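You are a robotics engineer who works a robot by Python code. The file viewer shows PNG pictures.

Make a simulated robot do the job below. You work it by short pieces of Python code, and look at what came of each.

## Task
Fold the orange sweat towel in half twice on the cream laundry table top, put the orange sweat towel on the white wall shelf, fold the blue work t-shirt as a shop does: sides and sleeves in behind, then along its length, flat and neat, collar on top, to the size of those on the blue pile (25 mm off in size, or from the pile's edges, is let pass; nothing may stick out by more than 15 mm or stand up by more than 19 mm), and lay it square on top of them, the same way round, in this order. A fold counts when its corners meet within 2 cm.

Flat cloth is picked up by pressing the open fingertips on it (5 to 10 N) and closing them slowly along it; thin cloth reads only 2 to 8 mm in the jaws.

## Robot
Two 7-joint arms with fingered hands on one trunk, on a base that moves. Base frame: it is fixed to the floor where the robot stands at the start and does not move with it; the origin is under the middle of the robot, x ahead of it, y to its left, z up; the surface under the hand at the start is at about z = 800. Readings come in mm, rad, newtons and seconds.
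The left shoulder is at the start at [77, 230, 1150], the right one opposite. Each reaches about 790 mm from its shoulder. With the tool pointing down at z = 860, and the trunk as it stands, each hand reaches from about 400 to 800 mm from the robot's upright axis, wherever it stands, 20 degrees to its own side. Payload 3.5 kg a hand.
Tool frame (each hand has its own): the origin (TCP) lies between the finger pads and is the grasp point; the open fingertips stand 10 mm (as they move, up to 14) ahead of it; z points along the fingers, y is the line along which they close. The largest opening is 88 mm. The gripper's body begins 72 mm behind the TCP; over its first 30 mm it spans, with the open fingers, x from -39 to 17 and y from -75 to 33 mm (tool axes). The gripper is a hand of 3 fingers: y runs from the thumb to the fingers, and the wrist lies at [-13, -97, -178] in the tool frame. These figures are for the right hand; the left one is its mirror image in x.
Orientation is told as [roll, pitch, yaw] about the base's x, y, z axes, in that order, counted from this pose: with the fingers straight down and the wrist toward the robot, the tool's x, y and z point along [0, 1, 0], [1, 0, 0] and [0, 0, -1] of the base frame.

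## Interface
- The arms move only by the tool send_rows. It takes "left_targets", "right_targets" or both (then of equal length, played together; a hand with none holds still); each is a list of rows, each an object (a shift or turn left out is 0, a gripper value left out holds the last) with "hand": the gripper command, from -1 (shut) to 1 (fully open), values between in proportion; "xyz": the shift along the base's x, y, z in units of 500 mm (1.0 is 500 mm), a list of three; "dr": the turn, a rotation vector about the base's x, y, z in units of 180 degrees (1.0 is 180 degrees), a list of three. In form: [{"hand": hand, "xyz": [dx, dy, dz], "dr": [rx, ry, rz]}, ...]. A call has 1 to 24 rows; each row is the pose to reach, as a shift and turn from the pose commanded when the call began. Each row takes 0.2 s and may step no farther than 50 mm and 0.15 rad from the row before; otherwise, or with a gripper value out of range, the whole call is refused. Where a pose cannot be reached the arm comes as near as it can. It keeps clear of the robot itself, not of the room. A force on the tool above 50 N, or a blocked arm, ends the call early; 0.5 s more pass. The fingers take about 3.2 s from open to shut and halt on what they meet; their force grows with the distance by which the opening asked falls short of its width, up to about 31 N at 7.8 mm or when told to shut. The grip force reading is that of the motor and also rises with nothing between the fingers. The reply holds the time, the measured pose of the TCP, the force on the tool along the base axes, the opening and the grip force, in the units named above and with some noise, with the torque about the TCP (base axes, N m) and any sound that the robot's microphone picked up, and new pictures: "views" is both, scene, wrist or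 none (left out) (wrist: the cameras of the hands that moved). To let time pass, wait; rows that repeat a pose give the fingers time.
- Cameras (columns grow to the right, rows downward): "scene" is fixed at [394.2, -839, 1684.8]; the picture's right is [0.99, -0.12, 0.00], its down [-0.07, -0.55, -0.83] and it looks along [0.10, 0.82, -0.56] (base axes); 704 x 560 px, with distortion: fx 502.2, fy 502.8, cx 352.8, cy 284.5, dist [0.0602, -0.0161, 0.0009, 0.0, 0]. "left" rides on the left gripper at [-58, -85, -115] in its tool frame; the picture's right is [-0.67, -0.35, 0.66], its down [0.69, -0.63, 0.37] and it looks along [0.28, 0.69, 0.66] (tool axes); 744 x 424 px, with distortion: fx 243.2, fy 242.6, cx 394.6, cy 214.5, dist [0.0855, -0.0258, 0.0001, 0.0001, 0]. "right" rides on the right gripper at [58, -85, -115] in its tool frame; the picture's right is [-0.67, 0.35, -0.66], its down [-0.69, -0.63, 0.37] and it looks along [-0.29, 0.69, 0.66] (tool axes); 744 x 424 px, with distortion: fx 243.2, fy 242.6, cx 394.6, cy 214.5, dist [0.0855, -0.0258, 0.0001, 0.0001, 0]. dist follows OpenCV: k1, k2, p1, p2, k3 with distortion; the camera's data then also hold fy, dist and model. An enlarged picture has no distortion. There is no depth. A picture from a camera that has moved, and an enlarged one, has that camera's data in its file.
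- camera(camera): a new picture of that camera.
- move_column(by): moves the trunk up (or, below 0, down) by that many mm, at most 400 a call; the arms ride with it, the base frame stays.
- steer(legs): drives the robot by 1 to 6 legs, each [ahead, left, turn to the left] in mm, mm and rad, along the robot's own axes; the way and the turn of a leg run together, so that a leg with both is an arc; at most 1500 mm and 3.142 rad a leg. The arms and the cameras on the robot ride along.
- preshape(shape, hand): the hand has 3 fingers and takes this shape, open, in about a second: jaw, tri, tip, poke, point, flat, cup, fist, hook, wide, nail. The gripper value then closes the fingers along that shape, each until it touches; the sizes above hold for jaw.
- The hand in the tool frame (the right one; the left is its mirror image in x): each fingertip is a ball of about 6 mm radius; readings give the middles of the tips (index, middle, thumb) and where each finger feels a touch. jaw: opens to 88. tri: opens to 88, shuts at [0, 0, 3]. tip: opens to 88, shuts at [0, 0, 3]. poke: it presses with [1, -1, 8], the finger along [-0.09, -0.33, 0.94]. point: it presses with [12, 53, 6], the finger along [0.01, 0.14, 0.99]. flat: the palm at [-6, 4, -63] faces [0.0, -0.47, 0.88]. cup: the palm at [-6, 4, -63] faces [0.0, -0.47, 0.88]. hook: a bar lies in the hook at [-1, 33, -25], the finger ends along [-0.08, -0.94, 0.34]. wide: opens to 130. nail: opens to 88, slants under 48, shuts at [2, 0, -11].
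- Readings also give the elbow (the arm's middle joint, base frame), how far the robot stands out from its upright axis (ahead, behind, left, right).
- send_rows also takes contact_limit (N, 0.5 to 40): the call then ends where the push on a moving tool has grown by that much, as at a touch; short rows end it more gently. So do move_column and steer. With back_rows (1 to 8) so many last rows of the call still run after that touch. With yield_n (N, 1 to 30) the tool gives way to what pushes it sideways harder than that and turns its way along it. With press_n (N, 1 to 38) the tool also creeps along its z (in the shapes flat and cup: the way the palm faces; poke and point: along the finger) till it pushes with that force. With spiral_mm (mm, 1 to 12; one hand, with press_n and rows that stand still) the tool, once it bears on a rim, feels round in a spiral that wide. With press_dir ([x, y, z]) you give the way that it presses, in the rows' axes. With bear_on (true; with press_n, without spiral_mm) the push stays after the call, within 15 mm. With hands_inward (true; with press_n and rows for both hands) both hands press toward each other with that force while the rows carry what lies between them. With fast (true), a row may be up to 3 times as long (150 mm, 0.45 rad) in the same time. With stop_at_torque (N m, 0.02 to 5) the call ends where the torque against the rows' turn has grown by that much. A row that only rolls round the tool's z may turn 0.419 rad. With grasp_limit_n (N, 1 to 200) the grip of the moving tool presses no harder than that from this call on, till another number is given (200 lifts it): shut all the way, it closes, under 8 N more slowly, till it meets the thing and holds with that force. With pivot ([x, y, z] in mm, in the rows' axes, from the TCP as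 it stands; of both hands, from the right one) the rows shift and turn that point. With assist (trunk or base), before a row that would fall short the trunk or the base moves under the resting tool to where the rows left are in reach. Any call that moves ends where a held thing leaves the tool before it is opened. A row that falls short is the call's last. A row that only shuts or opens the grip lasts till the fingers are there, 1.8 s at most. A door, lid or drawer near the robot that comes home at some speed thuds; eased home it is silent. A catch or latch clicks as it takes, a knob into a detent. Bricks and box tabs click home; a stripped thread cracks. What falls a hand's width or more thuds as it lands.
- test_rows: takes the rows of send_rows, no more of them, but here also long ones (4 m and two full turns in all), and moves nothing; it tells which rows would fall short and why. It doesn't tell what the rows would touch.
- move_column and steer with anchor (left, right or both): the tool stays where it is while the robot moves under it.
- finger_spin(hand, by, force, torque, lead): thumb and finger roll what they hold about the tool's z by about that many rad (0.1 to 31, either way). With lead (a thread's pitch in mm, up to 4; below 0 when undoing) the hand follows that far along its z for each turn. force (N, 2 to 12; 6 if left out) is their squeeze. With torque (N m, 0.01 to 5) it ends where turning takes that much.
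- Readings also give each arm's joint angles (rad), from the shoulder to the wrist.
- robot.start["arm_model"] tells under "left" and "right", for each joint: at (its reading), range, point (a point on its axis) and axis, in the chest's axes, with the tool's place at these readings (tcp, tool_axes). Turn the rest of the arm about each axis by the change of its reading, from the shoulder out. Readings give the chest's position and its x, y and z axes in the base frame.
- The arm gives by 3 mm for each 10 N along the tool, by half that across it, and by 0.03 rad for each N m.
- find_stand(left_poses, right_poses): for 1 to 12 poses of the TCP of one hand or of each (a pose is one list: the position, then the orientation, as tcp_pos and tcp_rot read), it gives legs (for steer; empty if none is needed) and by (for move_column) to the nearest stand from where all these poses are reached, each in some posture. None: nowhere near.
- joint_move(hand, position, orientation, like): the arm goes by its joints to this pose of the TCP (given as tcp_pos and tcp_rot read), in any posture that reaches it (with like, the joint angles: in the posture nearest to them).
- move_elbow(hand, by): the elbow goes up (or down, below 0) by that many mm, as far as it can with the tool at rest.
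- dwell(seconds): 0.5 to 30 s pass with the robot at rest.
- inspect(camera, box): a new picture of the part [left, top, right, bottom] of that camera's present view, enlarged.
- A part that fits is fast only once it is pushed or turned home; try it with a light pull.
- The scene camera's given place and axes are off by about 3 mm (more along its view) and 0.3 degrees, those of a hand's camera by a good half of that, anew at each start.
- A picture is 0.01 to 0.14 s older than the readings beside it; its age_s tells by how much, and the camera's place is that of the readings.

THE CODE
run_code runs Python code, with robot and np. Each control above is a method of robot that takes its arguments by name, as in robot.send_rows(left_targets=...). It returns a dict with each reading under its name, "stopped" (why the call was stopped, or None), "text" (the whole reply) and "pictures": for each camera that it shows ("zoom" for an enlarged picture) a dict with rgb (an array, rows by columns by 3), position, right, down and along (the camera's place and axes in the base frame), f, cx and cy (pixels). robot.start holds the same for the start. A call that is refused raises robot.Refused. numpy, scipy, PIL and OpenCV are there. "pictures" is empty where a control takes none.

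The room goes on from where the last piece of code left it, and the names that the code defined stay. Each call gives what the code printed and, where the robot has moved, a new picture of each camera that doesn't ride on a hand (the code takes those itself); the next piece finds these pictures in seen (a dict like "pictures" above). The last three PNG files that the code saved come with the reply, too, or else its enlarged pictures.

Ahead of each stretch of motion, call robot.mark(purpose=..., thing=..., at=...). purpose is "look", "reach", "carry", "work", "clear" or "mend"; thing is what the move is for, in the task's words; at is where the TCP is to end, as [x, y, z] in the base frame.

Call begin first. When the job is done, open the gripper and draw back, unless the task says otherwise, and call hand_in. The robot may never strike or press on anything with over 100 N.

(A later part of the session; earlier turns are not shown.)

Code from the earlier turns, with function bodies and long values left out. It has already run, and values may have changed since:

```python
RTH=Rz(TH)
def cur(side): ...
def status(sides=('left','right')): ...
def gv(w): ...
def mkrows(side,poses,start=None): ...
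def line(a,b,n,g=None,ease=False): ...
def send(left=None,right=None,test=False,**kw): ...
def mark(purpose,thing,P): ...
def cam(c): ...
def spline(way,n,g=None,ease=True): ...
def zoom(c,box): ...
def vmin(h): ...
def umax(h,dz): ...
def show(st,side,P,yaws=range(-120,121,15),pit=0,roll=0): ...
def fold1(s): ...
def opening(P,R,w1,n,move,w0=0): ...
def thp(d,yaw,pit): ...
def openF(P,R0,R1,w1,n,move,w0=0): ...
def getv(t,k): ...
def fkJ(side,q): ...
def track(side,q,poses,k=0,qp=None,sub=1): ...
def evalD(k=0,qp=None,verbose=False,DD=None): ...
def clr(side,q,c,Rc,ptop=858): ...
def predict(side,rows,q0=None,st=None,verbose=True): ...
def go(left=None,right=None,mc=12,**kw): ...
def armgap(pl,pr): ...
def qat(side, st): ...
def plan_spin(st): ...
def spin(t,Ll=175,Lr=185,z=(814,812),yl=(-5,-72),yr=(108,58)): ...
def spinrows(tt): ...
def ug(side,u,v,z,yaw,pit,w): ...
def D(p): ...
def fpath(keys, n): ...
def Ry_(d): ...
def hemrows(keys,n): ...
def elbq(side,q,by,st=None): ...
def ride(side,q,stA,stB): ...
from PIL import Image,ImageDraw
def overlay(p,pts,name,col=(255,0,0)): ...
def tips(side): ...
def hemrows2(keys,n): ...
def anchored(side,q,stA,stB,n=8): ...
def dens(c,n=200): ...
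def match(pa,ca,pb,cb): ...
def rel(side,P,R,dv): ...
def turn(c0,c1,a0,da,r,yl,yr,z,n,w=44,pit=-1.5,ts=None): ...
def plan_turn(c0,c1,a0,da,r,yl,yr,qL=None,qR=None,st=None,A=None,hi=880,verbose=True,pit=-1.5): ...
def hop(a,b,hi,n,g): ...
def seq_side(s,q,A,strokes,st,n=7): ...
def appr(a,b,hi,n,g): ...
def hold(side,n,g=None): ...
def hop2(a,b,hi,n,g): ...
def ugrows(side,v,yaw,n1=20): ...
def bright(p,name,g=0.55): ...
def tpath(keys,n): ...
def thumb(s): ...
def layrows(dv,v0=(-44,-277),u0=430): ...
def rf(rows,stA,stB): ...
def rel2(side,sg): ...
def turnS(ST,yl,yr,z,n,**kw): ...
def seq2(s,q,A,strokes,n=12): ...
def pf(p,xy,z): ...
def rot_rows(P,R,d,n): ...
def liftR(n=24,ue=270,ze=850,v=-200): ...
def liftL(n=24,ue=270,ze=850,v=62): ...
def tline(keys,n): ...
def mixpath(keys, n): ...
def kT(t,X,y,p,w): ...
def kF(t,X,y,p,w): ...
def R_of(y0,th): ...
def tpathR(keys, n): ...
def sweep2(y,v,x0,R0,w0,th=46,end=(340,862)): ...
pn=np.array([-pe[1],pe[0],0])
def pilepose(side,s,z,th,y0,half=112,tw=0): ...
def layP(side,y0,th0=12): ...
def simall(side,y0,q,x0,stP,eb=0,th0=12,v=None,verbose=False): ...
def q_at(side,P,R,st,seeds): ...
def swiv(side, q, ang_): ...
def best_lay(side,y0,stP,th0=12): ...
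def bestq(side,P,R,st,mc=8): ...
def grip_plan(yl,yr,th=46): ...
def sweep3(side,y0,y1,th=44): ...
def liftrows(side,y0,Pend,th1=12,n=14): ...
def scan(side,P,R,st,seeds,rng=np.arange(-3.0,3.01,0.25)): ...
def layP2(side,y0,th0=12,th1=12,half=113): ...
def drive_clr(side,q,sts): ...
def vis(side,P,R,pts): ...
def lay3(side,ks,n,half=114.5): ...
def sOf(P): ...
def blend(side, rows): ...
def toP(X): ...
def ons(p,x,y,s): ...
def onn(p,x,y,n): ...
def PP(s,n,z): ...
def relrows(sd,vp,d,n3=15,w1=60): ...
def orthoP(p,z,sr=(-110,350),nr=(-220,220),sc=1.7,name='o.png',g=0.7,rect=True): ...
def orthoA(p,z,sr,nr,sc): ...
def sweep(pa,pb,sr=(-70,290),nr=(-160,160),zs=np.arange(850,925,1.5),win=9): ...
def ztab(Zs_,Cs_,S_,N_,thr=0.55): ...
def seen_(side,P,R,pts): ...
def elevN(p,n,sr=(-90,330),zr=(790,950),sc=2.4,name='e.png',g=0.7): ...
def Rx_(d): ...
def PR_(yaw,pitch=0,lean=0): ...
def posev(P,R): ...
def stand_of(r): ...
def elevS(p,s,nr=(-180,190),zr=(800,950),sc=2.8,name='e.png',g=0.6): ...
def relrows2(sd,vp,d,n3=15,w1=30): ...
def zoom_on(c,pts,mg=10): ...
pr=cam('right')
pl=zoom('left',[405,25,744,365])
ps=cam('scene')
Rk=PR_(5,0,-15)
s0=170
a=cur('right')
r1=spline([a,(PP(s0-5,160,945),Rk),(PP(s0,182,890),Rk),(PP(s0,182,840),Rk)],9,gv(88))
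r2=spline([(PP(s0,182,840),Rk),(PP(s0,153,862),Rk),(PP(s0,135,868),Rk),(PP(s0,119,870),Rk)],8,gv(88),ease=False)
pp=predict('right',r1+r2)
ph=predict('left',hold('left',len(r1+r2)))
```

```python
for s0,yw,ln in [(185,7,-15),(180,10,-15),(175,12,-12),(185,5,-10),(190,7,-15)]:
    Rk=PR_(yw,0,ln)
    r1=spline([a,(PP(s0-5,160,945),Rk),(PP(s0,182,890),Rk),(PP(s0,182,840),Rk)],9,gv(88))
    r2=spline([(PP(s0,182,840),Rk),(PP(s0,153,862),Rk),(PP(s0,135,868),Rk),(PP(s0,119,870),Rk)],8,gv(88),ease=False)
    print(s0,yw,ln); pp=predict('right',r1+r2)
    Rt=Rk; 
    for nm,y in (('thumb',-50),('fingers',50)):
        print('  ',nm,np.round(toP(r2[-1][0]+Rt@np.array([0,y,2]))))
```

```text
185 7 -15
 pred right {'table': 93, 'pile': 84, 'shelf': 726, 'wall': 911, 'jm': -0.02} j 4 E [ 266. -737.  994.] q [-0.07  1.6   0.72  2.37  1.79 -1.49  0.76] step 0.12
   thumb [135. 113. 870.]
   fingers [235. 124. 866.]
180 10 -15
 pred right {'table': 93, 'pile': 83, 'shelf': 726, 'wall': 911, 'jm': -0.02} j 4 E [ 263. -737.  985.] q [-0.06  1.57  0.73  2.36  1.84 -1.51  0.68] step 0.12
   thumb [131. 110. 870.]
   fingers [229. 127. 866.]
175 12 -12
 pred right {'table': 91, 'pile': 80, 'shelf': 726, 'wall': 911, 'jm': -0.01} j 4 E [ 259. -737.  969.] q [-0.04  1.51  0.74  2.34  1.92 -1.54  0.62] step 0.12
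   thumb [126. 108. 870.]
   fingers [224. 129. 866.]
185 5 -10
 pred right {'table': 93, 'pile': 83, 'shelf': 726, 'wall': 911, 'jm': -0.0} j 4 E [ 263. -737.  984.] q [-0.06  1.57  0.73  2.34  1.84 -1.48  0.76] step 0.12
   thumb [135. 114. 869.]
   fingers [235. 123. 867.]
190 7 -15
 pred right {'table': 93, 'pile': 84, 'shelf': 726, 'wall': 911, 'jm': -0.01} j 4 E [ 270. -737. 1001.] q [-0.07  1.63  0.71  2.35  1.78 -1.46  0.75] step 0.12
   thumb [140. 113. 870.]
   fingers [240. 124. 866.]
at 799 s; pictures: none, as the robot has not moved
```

```python
for s0,yw,pt,ln in [(180,3,5,-10),(185,3,4,-8),(178,2,6,-8),(190,3,3,-10)]:
    Rk=PR_(yw,pt,ln)
    r1=spline([a,(PP(s0-5,160,945),Rk),(PP(s0,181,890),Rk),(PP(s0,181,843),Rk)],9,gv(88))
    r2=spline([(PP(s0,181,843),Rk),(PP(s0,153,863),Rk),(PP(s0,135,869),Rk),(PP(s0,119,871),Rk)],8,gv(88),ease=False)
    print(s0,yw,pt,ln); pp=predict('right',r1+r2)
    for nm,y in (('thumb',-50),('fingers',50)):
        print('  ',nm,np.round(toP(r2[-1][0]+Rk@np.array([0,y,2]))))
    t=robot.test_rows(right_targets=mkrows('right',r1+r2)); print(t['text'][:200])
```

```text
180 3 5 -10
 pred right {'table': 93, 'pile': 85, 'shelf': 726, 'wall': 911, 'jm': 0.03} j 4 E [ 271. -736. 1010.] q [-0.11  1.66  0.75  2.31  1.9  -1.52  0.84] step 0.11
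   thumb [130. 117. 874.]
   fingers [230. 120. 864.]
every row is in reach
right fingertips at the last pose, as now bent (base frame): [[485.0, -706.0, 863.0], [485.0, -720.0, 866.0], [414.0, -710.0, 872.0]]
185 3 4 -8
 pred right {'table': 93, 'pile': 85, 'shelf': 726, 'wall': 911, 'jm': 0.05} j 4 E [ 271. -736. 1007.] q [-0.09  1.65  0.73  2.29  1.91 -1.48  0.81] step 0.11
   thumb [135. 117. 873.]
   fingers [235. 121. 865.]
every row is in reach
right fingertips at the last pose, as now bent (base frame): [[490.0, -706.0, 864.0], [490.0, -720.0, 866.0], [419.0, -710.0, 871.0]]
178 2 6 -8
 pred right {'table': 94, 'pile': 85, 'shelf': 726, 'wall': 911, 'jm': 0.05} j 4 E [ 270. -736. 1010.] q [-0.11  1.66  0.76  2.29  1.94 -1.53  0.85] step 0.11
   thumb [128. 118. 874.]
   fingers [228. 120. 864.]
every row is in reach
right fingertips at the last pose, as now bent (base frame): [[483.0, -707.0, 863.0], [483.0, -720.0, 865.0], [412.0, -709.0, 873.0]]
190 3 3 -10
 pred right {'table': 93, 'pile': 85, 'shelf': 726, 'wall': 911, 'jm': 0.04} j 4 E [ 274. -736. 1011.] q [-0.09  1.67  0.72  2.3   1.86 -1.46  0.82] step 0.11
   thumb [140. 116. 872.]
   fingers [240. 121. 866.]
every row is in reach
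right fingertips at the last pose, as now bent (base frame): [[495.0, -707.0, 865.0], [495.0, -720.0, 867.0], [424.0, -711.0, 871.0]]
at 799 s; pictures: scene
```

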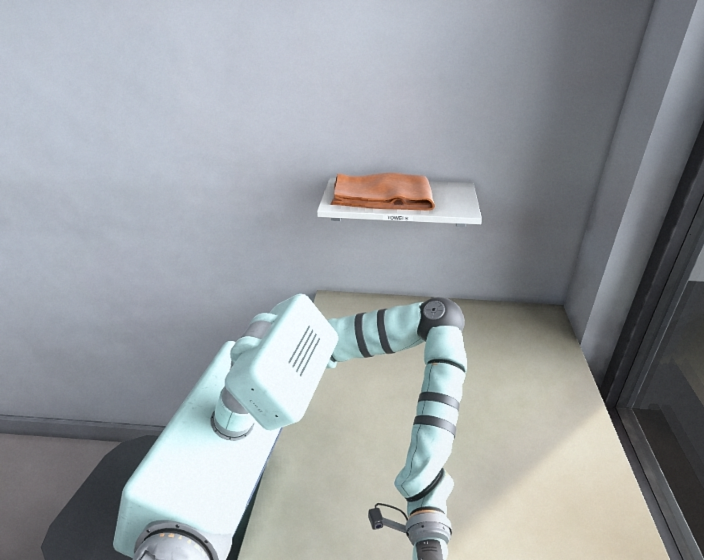

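```python
s0=181; Rk=PR_(3,3,-7)
r1=spline([a,(PP(s0-5,160,945),Rk),(PP(s0,181,890),Rk),(PP(s0,180,843),Rk)],9,gv(88))
r2=spline([(PP(s0,180,843),Rk),(PP(s0,153,863),Rk),(PP(s0,135,869),Rk),(PP(s0,120,870.5),Rk)],8,gv(88),ease=False)
t=robot.test_rows(right_targets=mkrows('right',r1+r2)); print(t['text'][:100])
if 'every row' in t['text']:
    mark('work','blue work t-shirt: tuck the left edge in',r2[-1][0])
    go(right=r1+r2,mc=35)
    pl=zoom('left',[405,25,744,365]); elevN(pl,130,sr=(-70,350),name='e1.png')
    pr=cam('right'); orthoP(pr,885,name='o1.png')
```

```text
every row is in reach
right fingertips at the last pose, as now bent (base frame): [[487.0, -705.0, 
 pred right {'table': 93, 'pile': 84, 'shelf': 726, 'wall': 911, 'jm': 0.04} j 4 E [ 265. -737.  994.] q [-0.08  1.6   0.74  2.31  1.91 -1.5   0.81] step 0.11
every row is in reach
t 803.1 stopped None stand [ 206.7 -175.6   -8.  -118. ]
  right [ 598.6 -589.2  870.9] rpy [-6.7  3.5 12.8] F [ 1.5 -1.1  0.4] w 87.9 gf 0.1 el [ 264. -734.  994.] q [-0.08  1.6   0.74  2.3   1.92 -1.5   0.8 ]
at 803 s; pictures: scene, e1.png, o1.png
```

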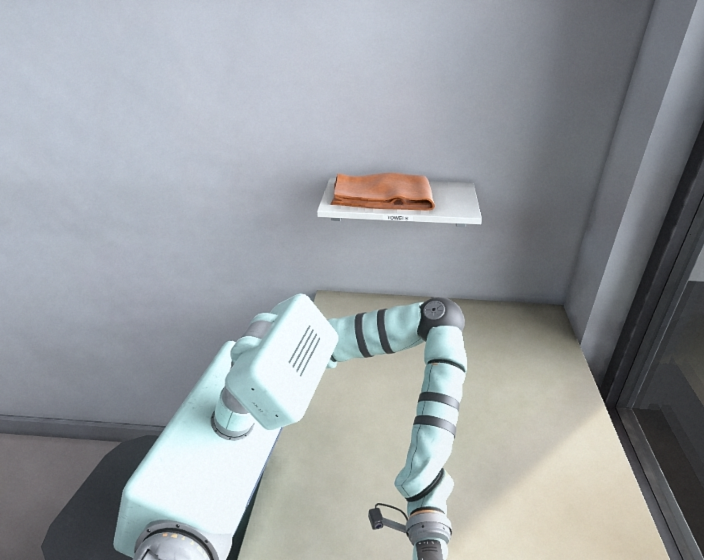

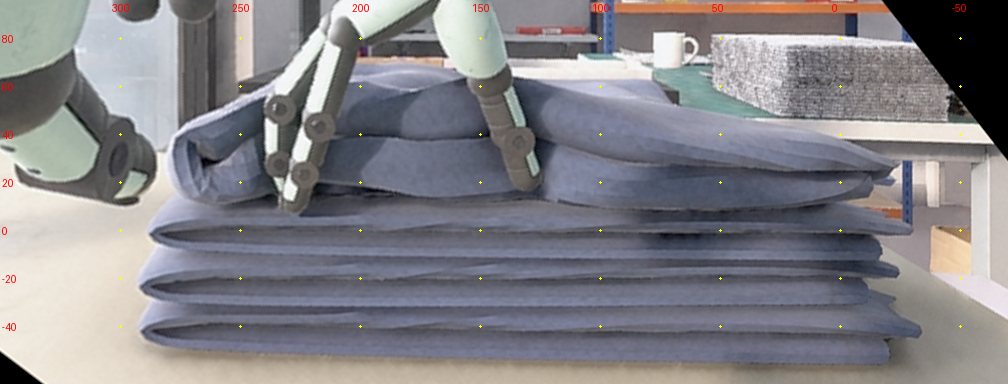

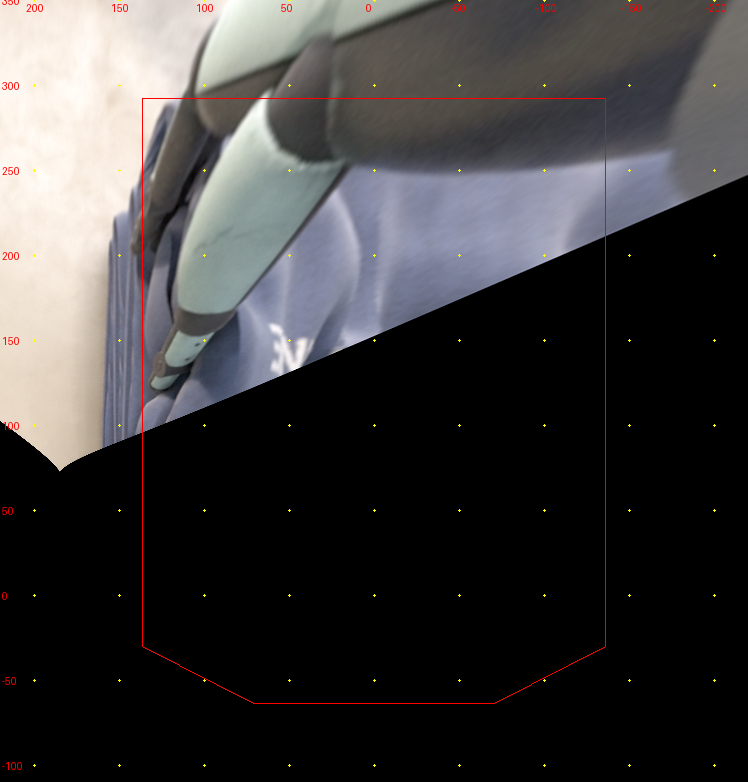

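```python
a=cur('right'); Rv=PR_(0,0,0)
r=spline([a,(PP(s0,145,873),Rk),(PP(s0,165,885),Rk),(PP(s0-8,160,935),Rk),(PP(140,75,969),Rv)],11,gv(70))
mark('clear','blue work t-shirt',r[-1][0])
go(right=r,mc=35)
pl=zoom('left',[405,25,744,365]); elevN(pl,135,sr=(-70,350),name='e1.png')
pr=cam('right'); orthoP(pr,885,name='o1.png')
```

```text
pred right {'table': 94, 'pile': 83, 'shelf': 726, 'wall': 910, 'jm': 0.12} j 4 E [ 254. -736.  973.] q [-0.02  1.5   1.08  2.08  2.36 -1.92  0.81] step 0.1
every row is in reach
t 805.7 stopped None stand [ 206.7 -175.6   -8.  -118. ]
  right [ 565.5 -640.8  968.4] rpy [0.3 0.2 9.9] F [ 1.4 -1.9  0.5] w 69.9 gf 0.1 el [ 252. -734.  974.] q [-0.03  1.5   1.09  2.08  2.36 -1.91  0.81]
at 806 s; pictures: scene, e1.png, o1.png
```

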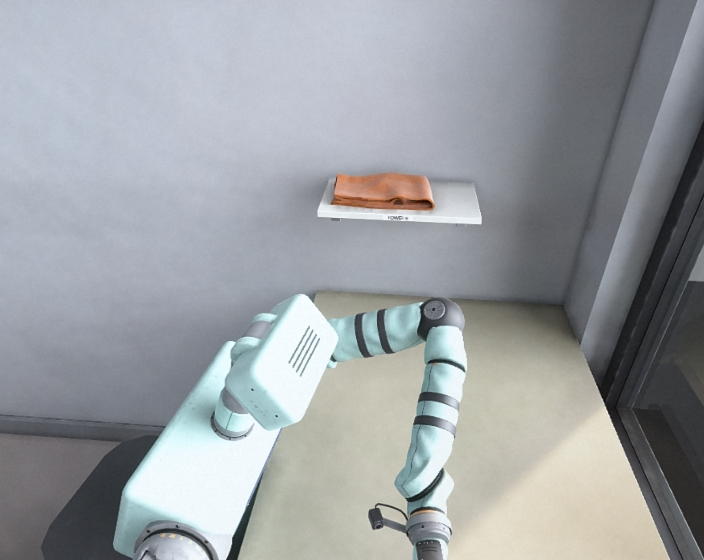

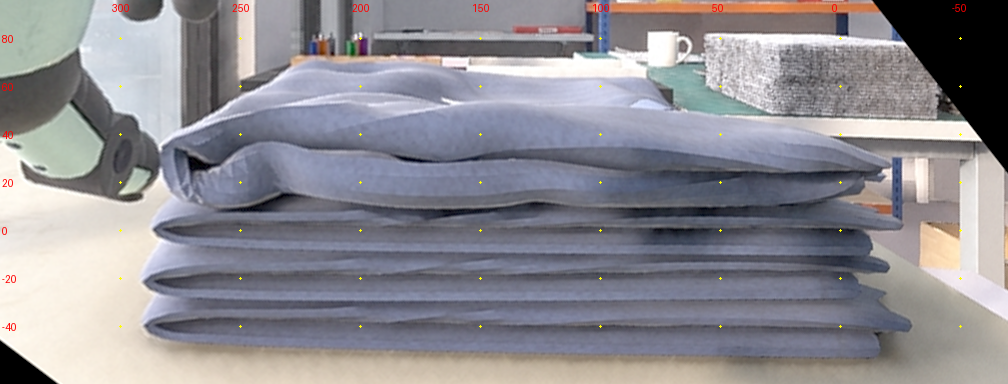

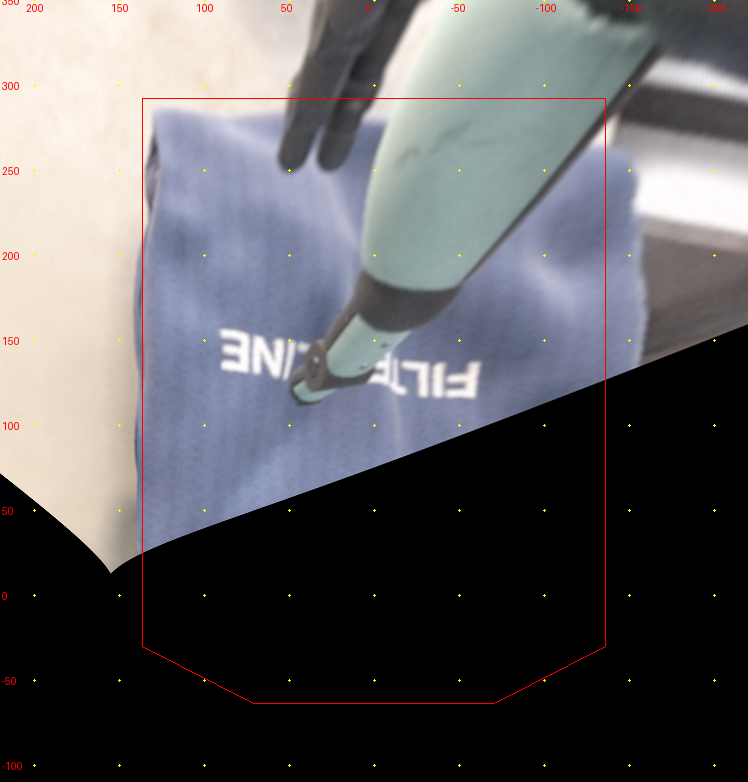

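```python
prL=pr
a=cur('right'); Rv=PR_(-3,0,0)
r=line(a,(PP(135,-185,967),Rv),9,gv(80),ease=True)
mark('reach','blue work t-shirt: right edge',r[-1][0])
go(right=r,mc=35)
pr=cam('right'); prR=pr; orthoP(pr,885,name='o1.png')
print(toP(RTH.T@np.array(pr['position'])))
Image.fromarray(np.array(pr['rgb']).astype('uint8')).resize((1116,636)).save('r1.png')
```

```text
pred right {'table': 90, 'pile': 78, 'shelf': 726, 'wall': 911, 'jm': 0.31} j 5 E [ 321. -729. 1047.] q [ 0.65  1.81  0.03  0.86  2.55 -1.77 -0.21] step 0.43
every row is in reach
t 808.7 stopped None stand [ 206.7 -175.6   -8.  -118. ]
  right [ 607.2 -897.7  966.9] rpy [-0.4 -0.3  7. ] F [ 1.8 -3.   0.4] w 79.5 gf 0.0 el [ 325. -729. 1029.] q [ 0.67  1.72  0.19  0.88  2.41 -1.87 -0.13]
[  54.4 -122.1 1081.3]
at 809 s; pictures: scene, o1.png, r1.png
```

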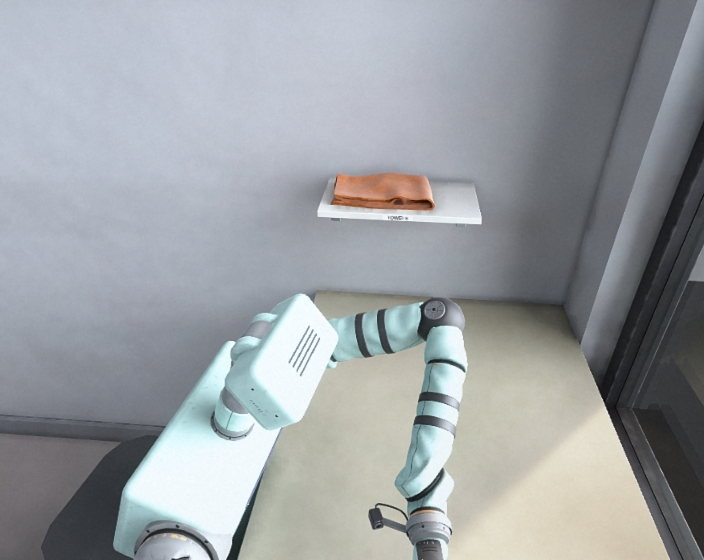

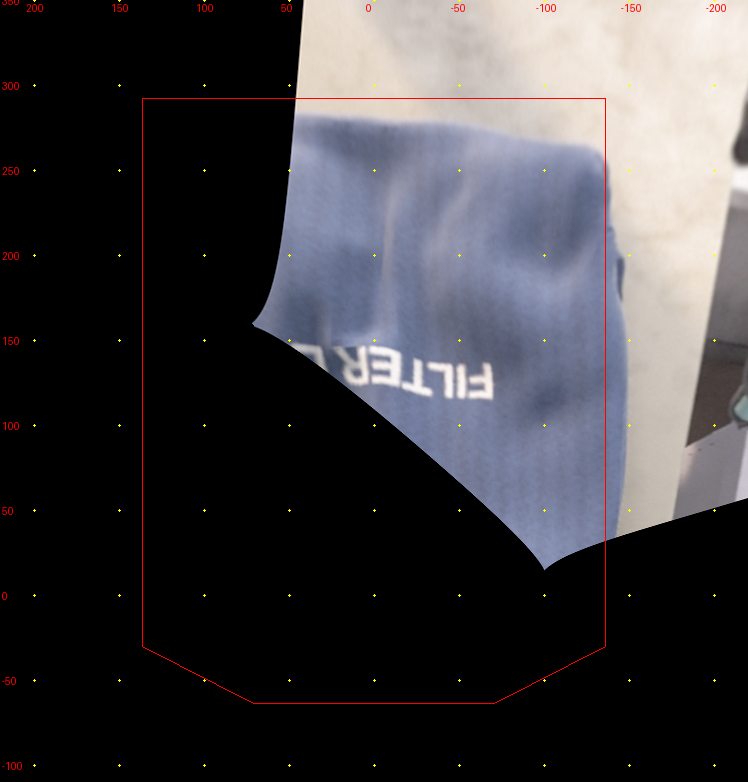

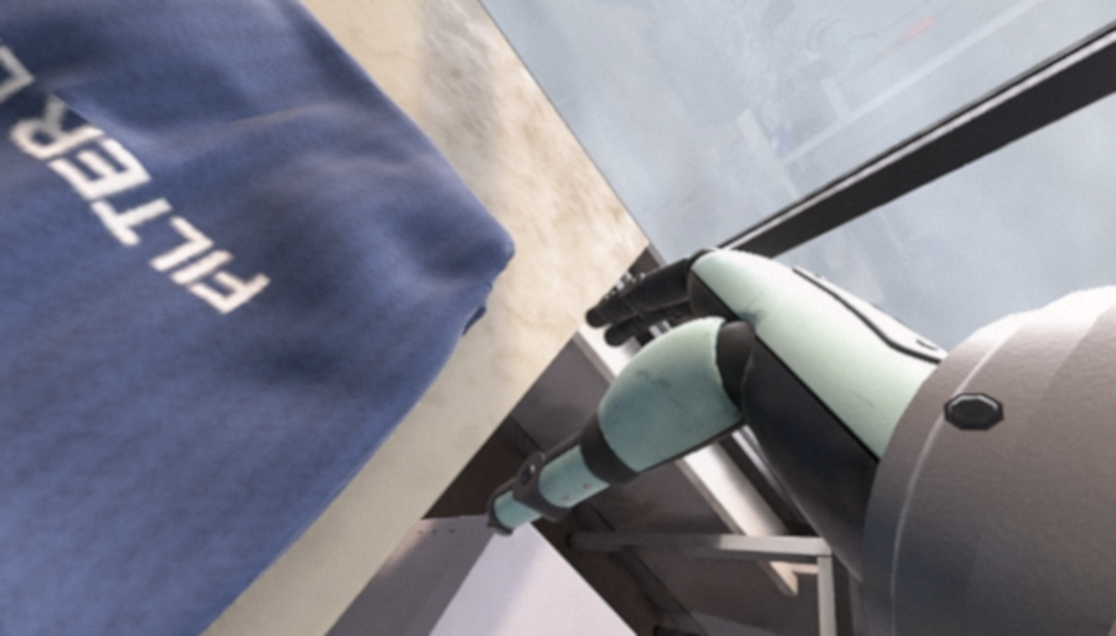

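```python
Zs_,Cs_,S_,N_=sweep(prL,prR); ztab(Zs_,Cs_,S_,N_,0.5)
pl=zoom('left',[405,25,744,365]); elevN(pl,115,sr=(-70,350),name='e1.png')
Image.fromarray(bright(pl) if False else np.array(pl['rgb']).astype('uint8')).save('l1.png')
```

```text
n:  150  130  110   90   70   50   30   10  -10  -30  -50  -70  -90 -110 -130 -150
s  280    .    .    .    .    .    .   68   69   69    .    .    .    .    .    .    .
s  260    .    .    .    .    .   38   63   63    .    .    .    .    .    .    .    .
s  240    .    .    .    .    .    .    .   21   20   20    .    .    .    .   42   42
s  220    .    .    .    .    .    .   63   63   20    .    .    .    .    .   41   42
s  200    .    .    .    .    .    .   62   11    .    .   66   66   48   42    .   69
s  180    .    .    .    .    .    .    .    .    .    .    .   50   41   36    .   -1
s  160    .    .    .    .    .    .    .    .    .    .   20   24   42   42    .   -4
s  140    .    .    .    .    .    .    .    .   27   18   20   24   24    .    .    .
s  120    .    .    .    .    .    .    .   44    .   18   20   23    .    .    .    .
s  100    .    .    .    .    .    .    .    .    .    .    .    .    .   44    .    .
s   80    .    .    .    .    .    .    .    .    .    .    .    .    .    .    .    .
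s   60    .    .    .    .    .    .    .    .    .    .    .    .    .    .    .    .
s   40    .    .    .    .    .    .    .    .    .    .    .    .    .    .    .    .
s   20    .    .    .    .    .    .    .    .    .    .    .    .    .    .    .    .
s    0    .    .    .    .    .    .    .    .    .    .    .    .    .    .    .    .
s  -20    .    .    .    .    .    .    .    .    .    .    .    .    .    .    .    .
s  -40    .    .    .    .    .    .    .    .    .    .    .    .    .    .    .    .
s  -60    .    .    .    .    .    .    .    .    .    .    .    .    .    .    .    .
at 809 s; pictures: e1.png, l1.png
```

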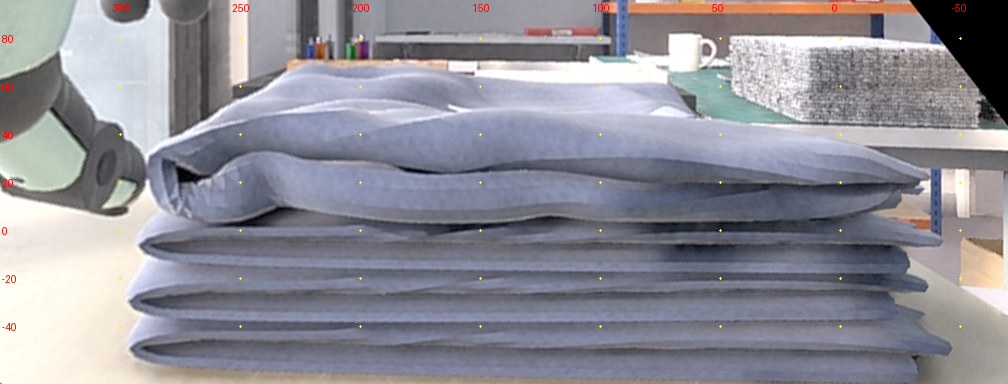

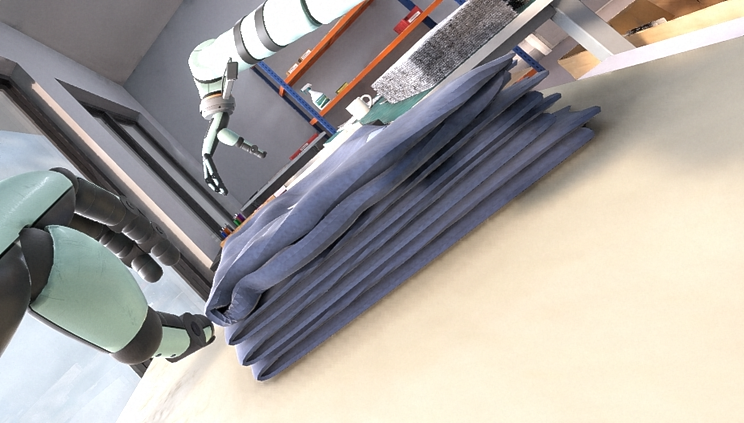

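```python
a=cur('right'); s0=148; Rk=PR_(-3,0,6)
r1=spline([a,(PP(s0,-183,900),Rk),(PP(s0,-179,845),Rk)],6,gv(82))
r2=spline([(PP(s0,-179,845),Rk),(PP(s0,-155,862),Rk),(PP(s0,-136,868),Rk),(PP(s0,-120,870.5),Rk)],8,gv(82),ease=False)
for nm,y in (('thumb',-47),('fingers',47)):
    print('  ',nm,np.round(toP(r2[-1][0]+Rk@np.array([0,y,2]))))
mark('work','blue work t-shirt: tuck the right edge in',r2[-1][0])
go(right=r1+r2,mc=35)
pl=zoom('left',[405,25,744,365]); elevN(pl,115,sr=(-70,350),name='e1.png')
pr=cam('right'); orthoP(pr,885,name='o1.png')
```

```text
thumb [ 101. -117.  869.]
   fingers [ 195. -122.  868.]
 pred right {'table': 70, 'pile': 52, 'shelf': 726, 'wall': 912, 'jm': 0.46} j 5 E [ 273. -738.  968.] q [ 0.07  1.52  0.62  1.32  2.31 -1.62  0.  ] step 0.08
every row is in reach
t 812.6 stopped None stand [ 206.7 -175.6   -8.  -118. ]
  right [ 607.4 -830.2  870.2] rpy [6.2 0.3 7. ] F [ 1.4 -3.3  0.4] w 78.9 gf 0.1 el [ 272. -736.  966.] q [ 0.09  1.52  0.62  1.32  2.3  -1.63  0.01]
at 813 s; pictures: scene, e1.png, o1.png
```

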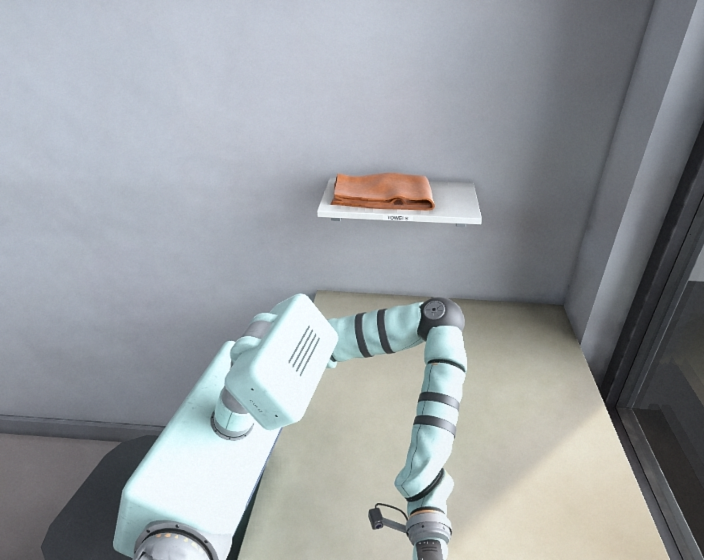

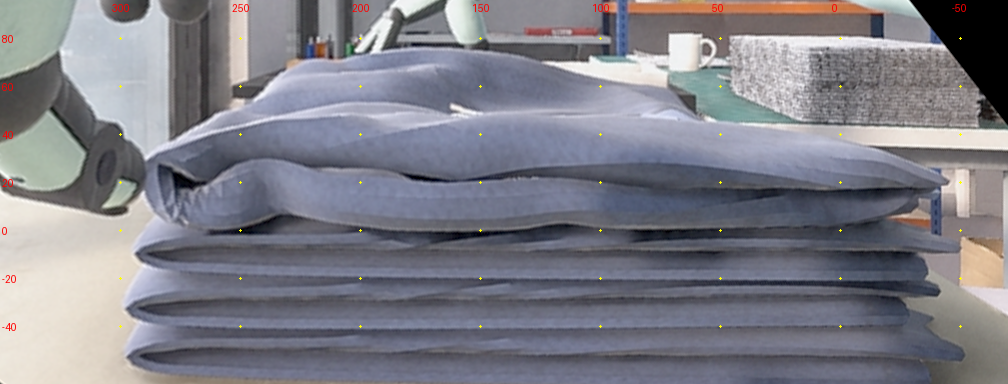

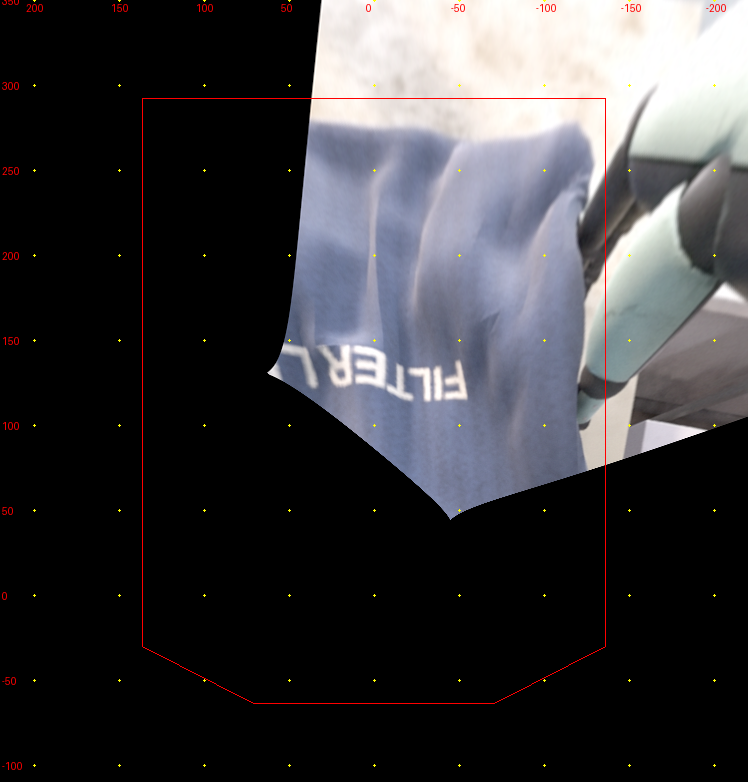

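```python
a=cur('right'); Rv=PR_(-3,0,0)
r=spline([a,(PP(s0,-145,873),Rk),(PP(s0,-165,888),Rk),(PP(140,-180,950),Rv)],8,gv(70))
mark('clear','blue work t-shirt',r[-1][0])
go(right=r,mc=35)
pl=zoom('left',[405,25,744,365]); elevN(pl,115,sr=(-70,350),name='e1.png')
pr=cam('right'); prR=pr; orthoP(pr,885,name='o1.png')
```

```text
pred right {'table': 84, 'pile': 71, 'shelf': 726, 'wall': 912, 'jm': 0.42} j 5 E [ 317. -734. 1027.] q [ 0.5   1.73  0.25  0.94  2.44 -1.77 -0.15] step 0.11
every row is in reach
t 815.4 stopped None stand [ 206.7 -175.6   -8.  -118. ]
  right [ 609.3 -891.4  949.9] rpy [-0.2  0.4  6.9] F [-0.3 -3.9  1. ] w 68.7 gf 0.1 el [ 315. -731. 1025.] q [ 0.49  1.72  0.28  0.94  2.42 -1.78 -0.14]
at 815 s; pictures: scene, e1.png, o1.png
```

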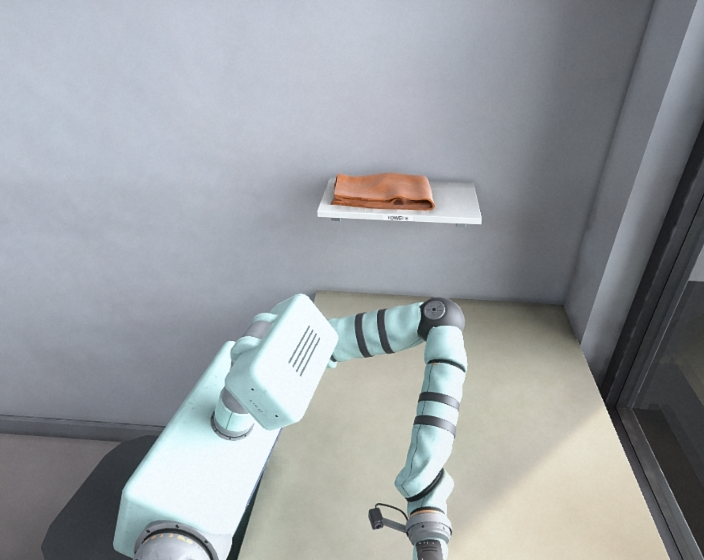

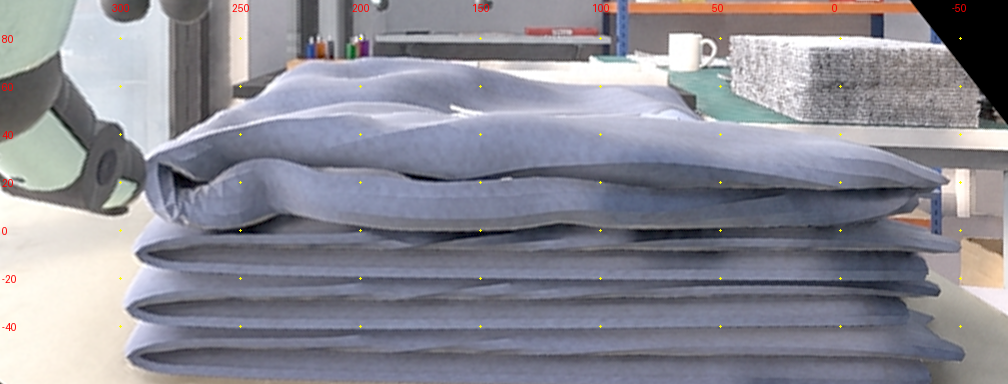

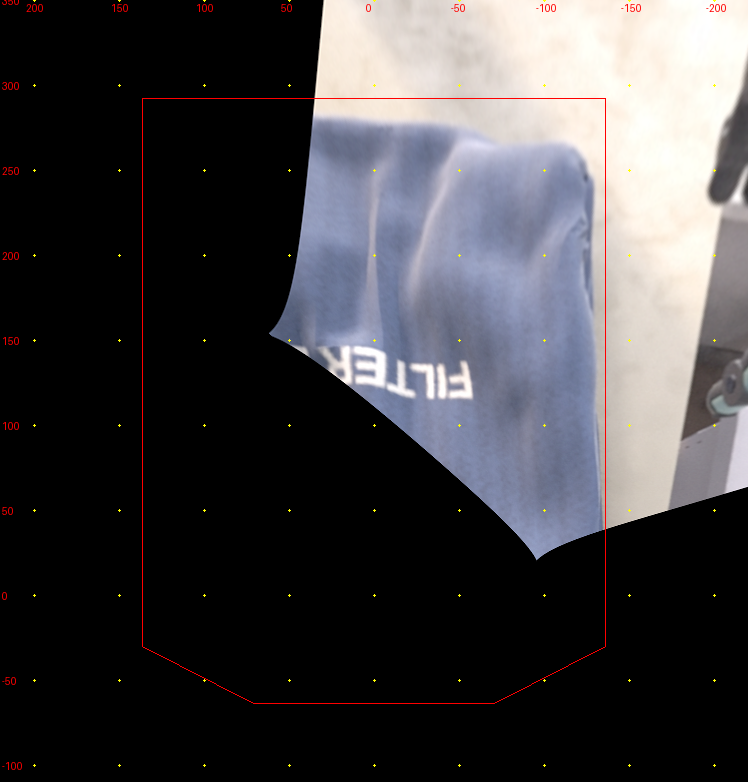

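```python
def press_at(s,n,w,R=None,zc=884,N=7,nh=6,via=935,nrows=8,drag=0):
    R=PR_(-3,0,0) if R is None else R
    a=cur('right')
    r=spline([a,(PP(s,n,via),R),(PP(s,n,zc),R)],nrows,gv(w))
    mark('work','blue work t-shirt: press flat',PP(s,n,872))
    if not go(right=r,mc=35): return False
    P,Rc=r[-1][0],R
    rows=[(P+pn*drag*min(1,max(0,(i-1))/max(1,nh-3)),R,gv(w)) for i in range(nh)]
    send(right=rows,press_n=N); status(['right']); print(np.round(toP(cur('right')[0]),1)); return True
press_at(200,-82,62)
pl=zoom('left',[405,25,744,365]); elevN(pl,115,sr=(-70,350),name='e1.png')
pr=cam('right'); orthoP(pr,880,name='o1.png')
```

```text
pred right {'table': 90, 'pile': 73, 'shelf': 726, 'wall': 912, 'jm': 0.46} j 5 E [ 289. -739.  979.] q [ 0.18  1.58  0.49  1.51  2.14 -1.49  0.15] step 0.16
every row is in reach
t 817.5 stopped None stand [ 206.7 -175.6   -8.  -118. ]
  right [ 651.5 -782.9  885. ] rpy [-0.2 -0.2  6.9] F [ 0.4 -3.4  2.4] w 62.4 gf 0.0 el [ 289. -736.  975.] q [ 0.2   1.56  0.5   1.52  2.13 -1.51  0.17]
t 818.9 stopped None stand [ 206.7 -175.6   -8.  -118. ]
  right [ 652.4 -784.6  879.7] rpy [ 0.4 -0.3  6.9] F [-0.7 -2.3  4.2] w 60.9 gf 0.0 el [ 290. -737.  972.] q [ 0.22  1.55  0.48  1.51  2.13 -1.5   0.16]
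[200.2 -82.2 879.7]
at 819 s; pictures: scene, e1.png, o1.png
```

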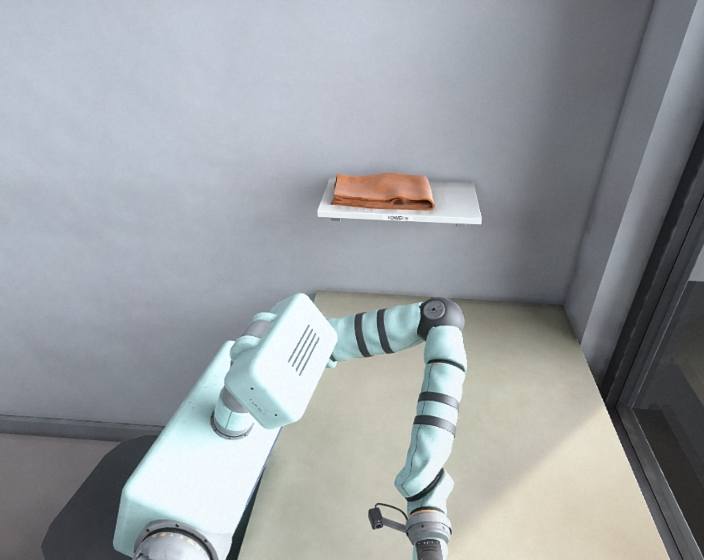

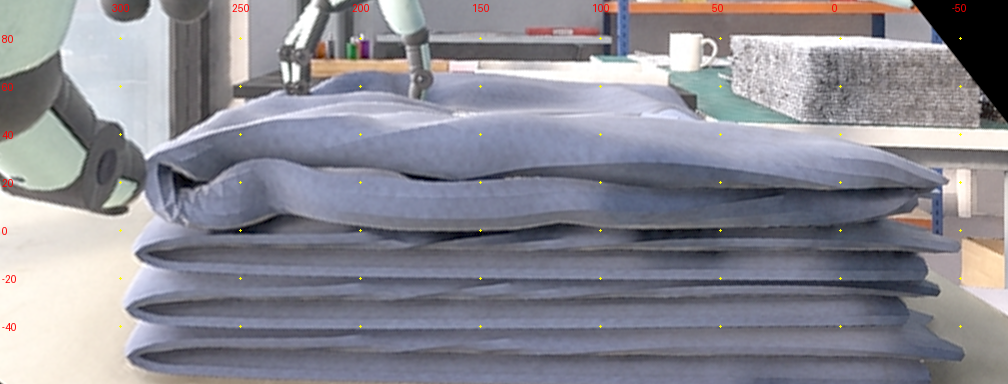

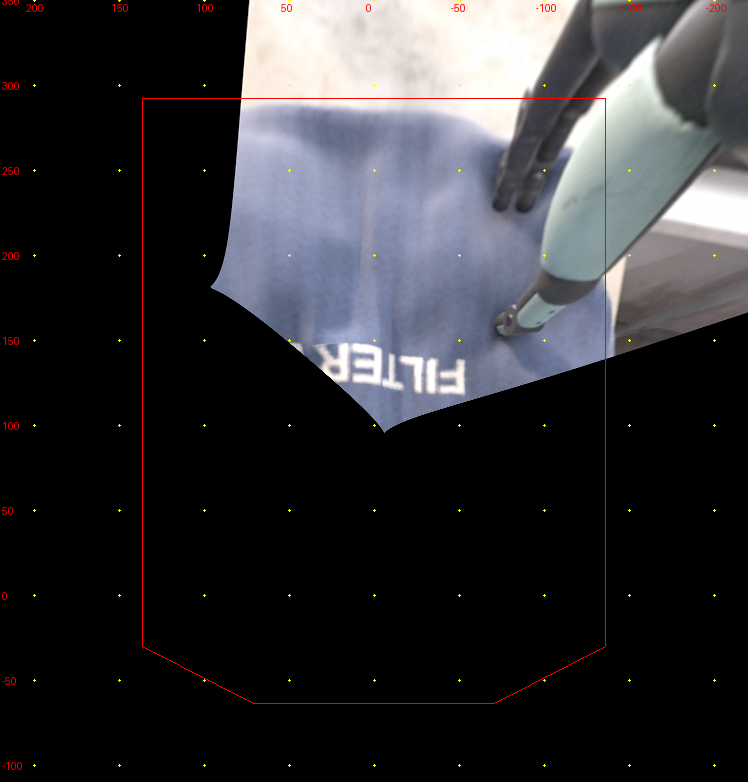

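```python
a=cur('right'); R=PR_(-3,0,0)
r=spline([a,(PP(198,-84,905),R),(PP(170,-110,935),R)],5,gv(62))
mark('clear','blue work t-shirt',r[-1][0]); go(right=r,mc=35)
pl=zoom('left',[405,25,744,365]); elevN(pl,115,sr=(-70,350),name='e1.png'); elevN(pl,-105,sr=(-70,350),name='e2.png')
pr=cam('right'); orthoP(pr,885,name='o1.png')
```

```text
pred right {'table': 92, 'pile': 74, 'shelf': 726, 'wall': 911, 'jm': 0.59} j 5 E [ 291. -737.  997.] q [ 0.2   1.62  0.61  1.35  2.27 -1.69  0.13] step 0.05
every row is in reach
t 821.2 stopped None stand [ 206.7 -175.6   -8.  -118. ]
  right [ 628.  -818.9  933.7] rpy [ 0.  -0.1  7.4] F [-0.4 -2.8 -0.5] w 62.7 gf 0.1 el [ 290. -736.  995.] q [ 0.2   1.61  0.62  1.35  2.27 -1.7   0.12]
at 821 s; pictures: scene, e1.png, e2.png, o1.png
```

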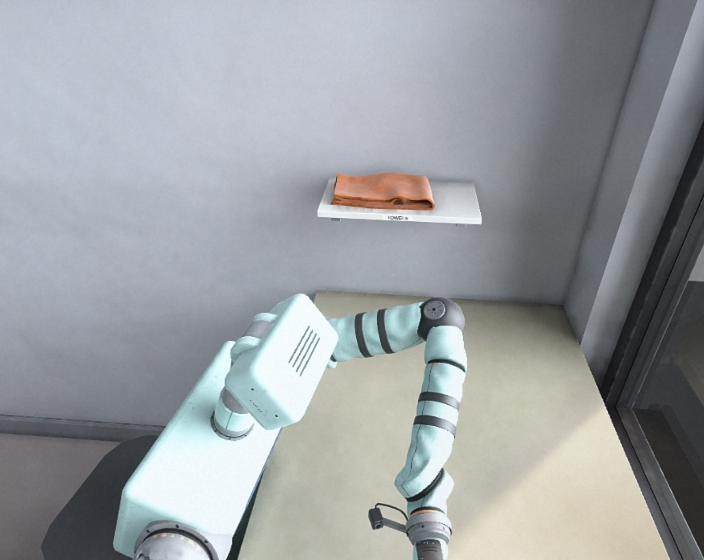

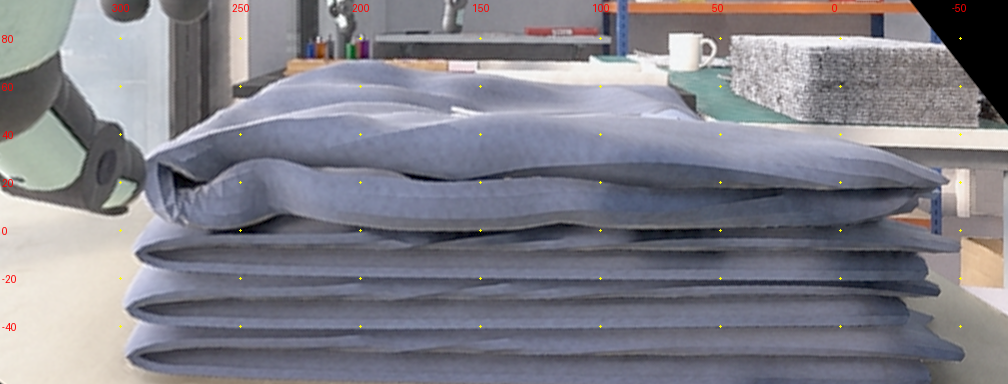

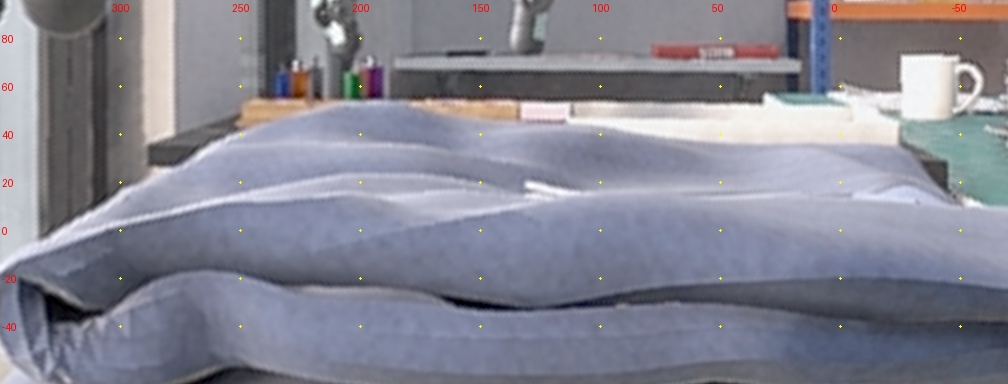

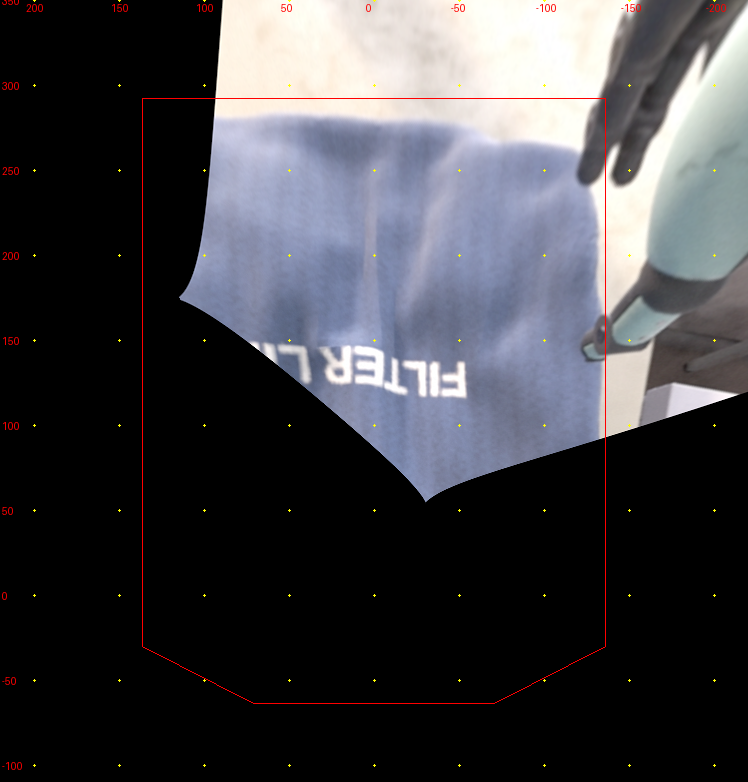

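```python
a=cur('right'); R=PR_(-3,0,0)
r=spline([a,(PP(157,-108,915),R),(PP(156,-108,882),R)],5,gv(62))
mark('work','blue work t-shirt: press flat',PP(156,-108,875))
if go(right=r,mc=35):
    send(right=[(r[-1][0],R,gv(62))]*9,press_n=8); status(['right']); print(np.round(toP(cur('right')[0]),1))
    pl=zoom('left',[405,25,744,365]); elevN(pl,-105,sr=(-70,350),name='e2.png')
    pr=cam('right'); orthoP(pr,875,name='o1.png')
```

```text
pred right {'table': 68, 'pile': 64, 'shelf': 726, 'wall': 912, 'jm': 0.62} j 5 E [ 273. -737.  950.] q [ 0.12  1.46  0.69  1.47  2.15 -1.67  0.12] step 0.06
every row is in reach
t 822.5 stopped None stand [ 206.7 -175.6   -8.  -118. ]
  right [ 613.5 -816.7  882.4] rpy [0.  0.3 6.9] F [-0.  -3.   2.6] w 62.7 gf 0.0 el [ 271. -735.  954.] q [ 0.12  1.47  0.68  1.47  2.15 -1.66  0.12]
t 824.4 stopped None stand [ 206.7 -175.6   -8.  -118. ]
  right [ 613.6 -817.6  877.8] rpy [ 0.  -0.5  6.9] F [ 0.5 -3.3  7.3] w 62.4 gf 0.0 el [ 270. -735.  948.] q [ 0.12  1.45  0.68  1.47  2.14 -1.65  0.1 ]
[ 156.2 -107.9  877.8]
at 824 s; pictures: scene, e2.png, o1.png
```

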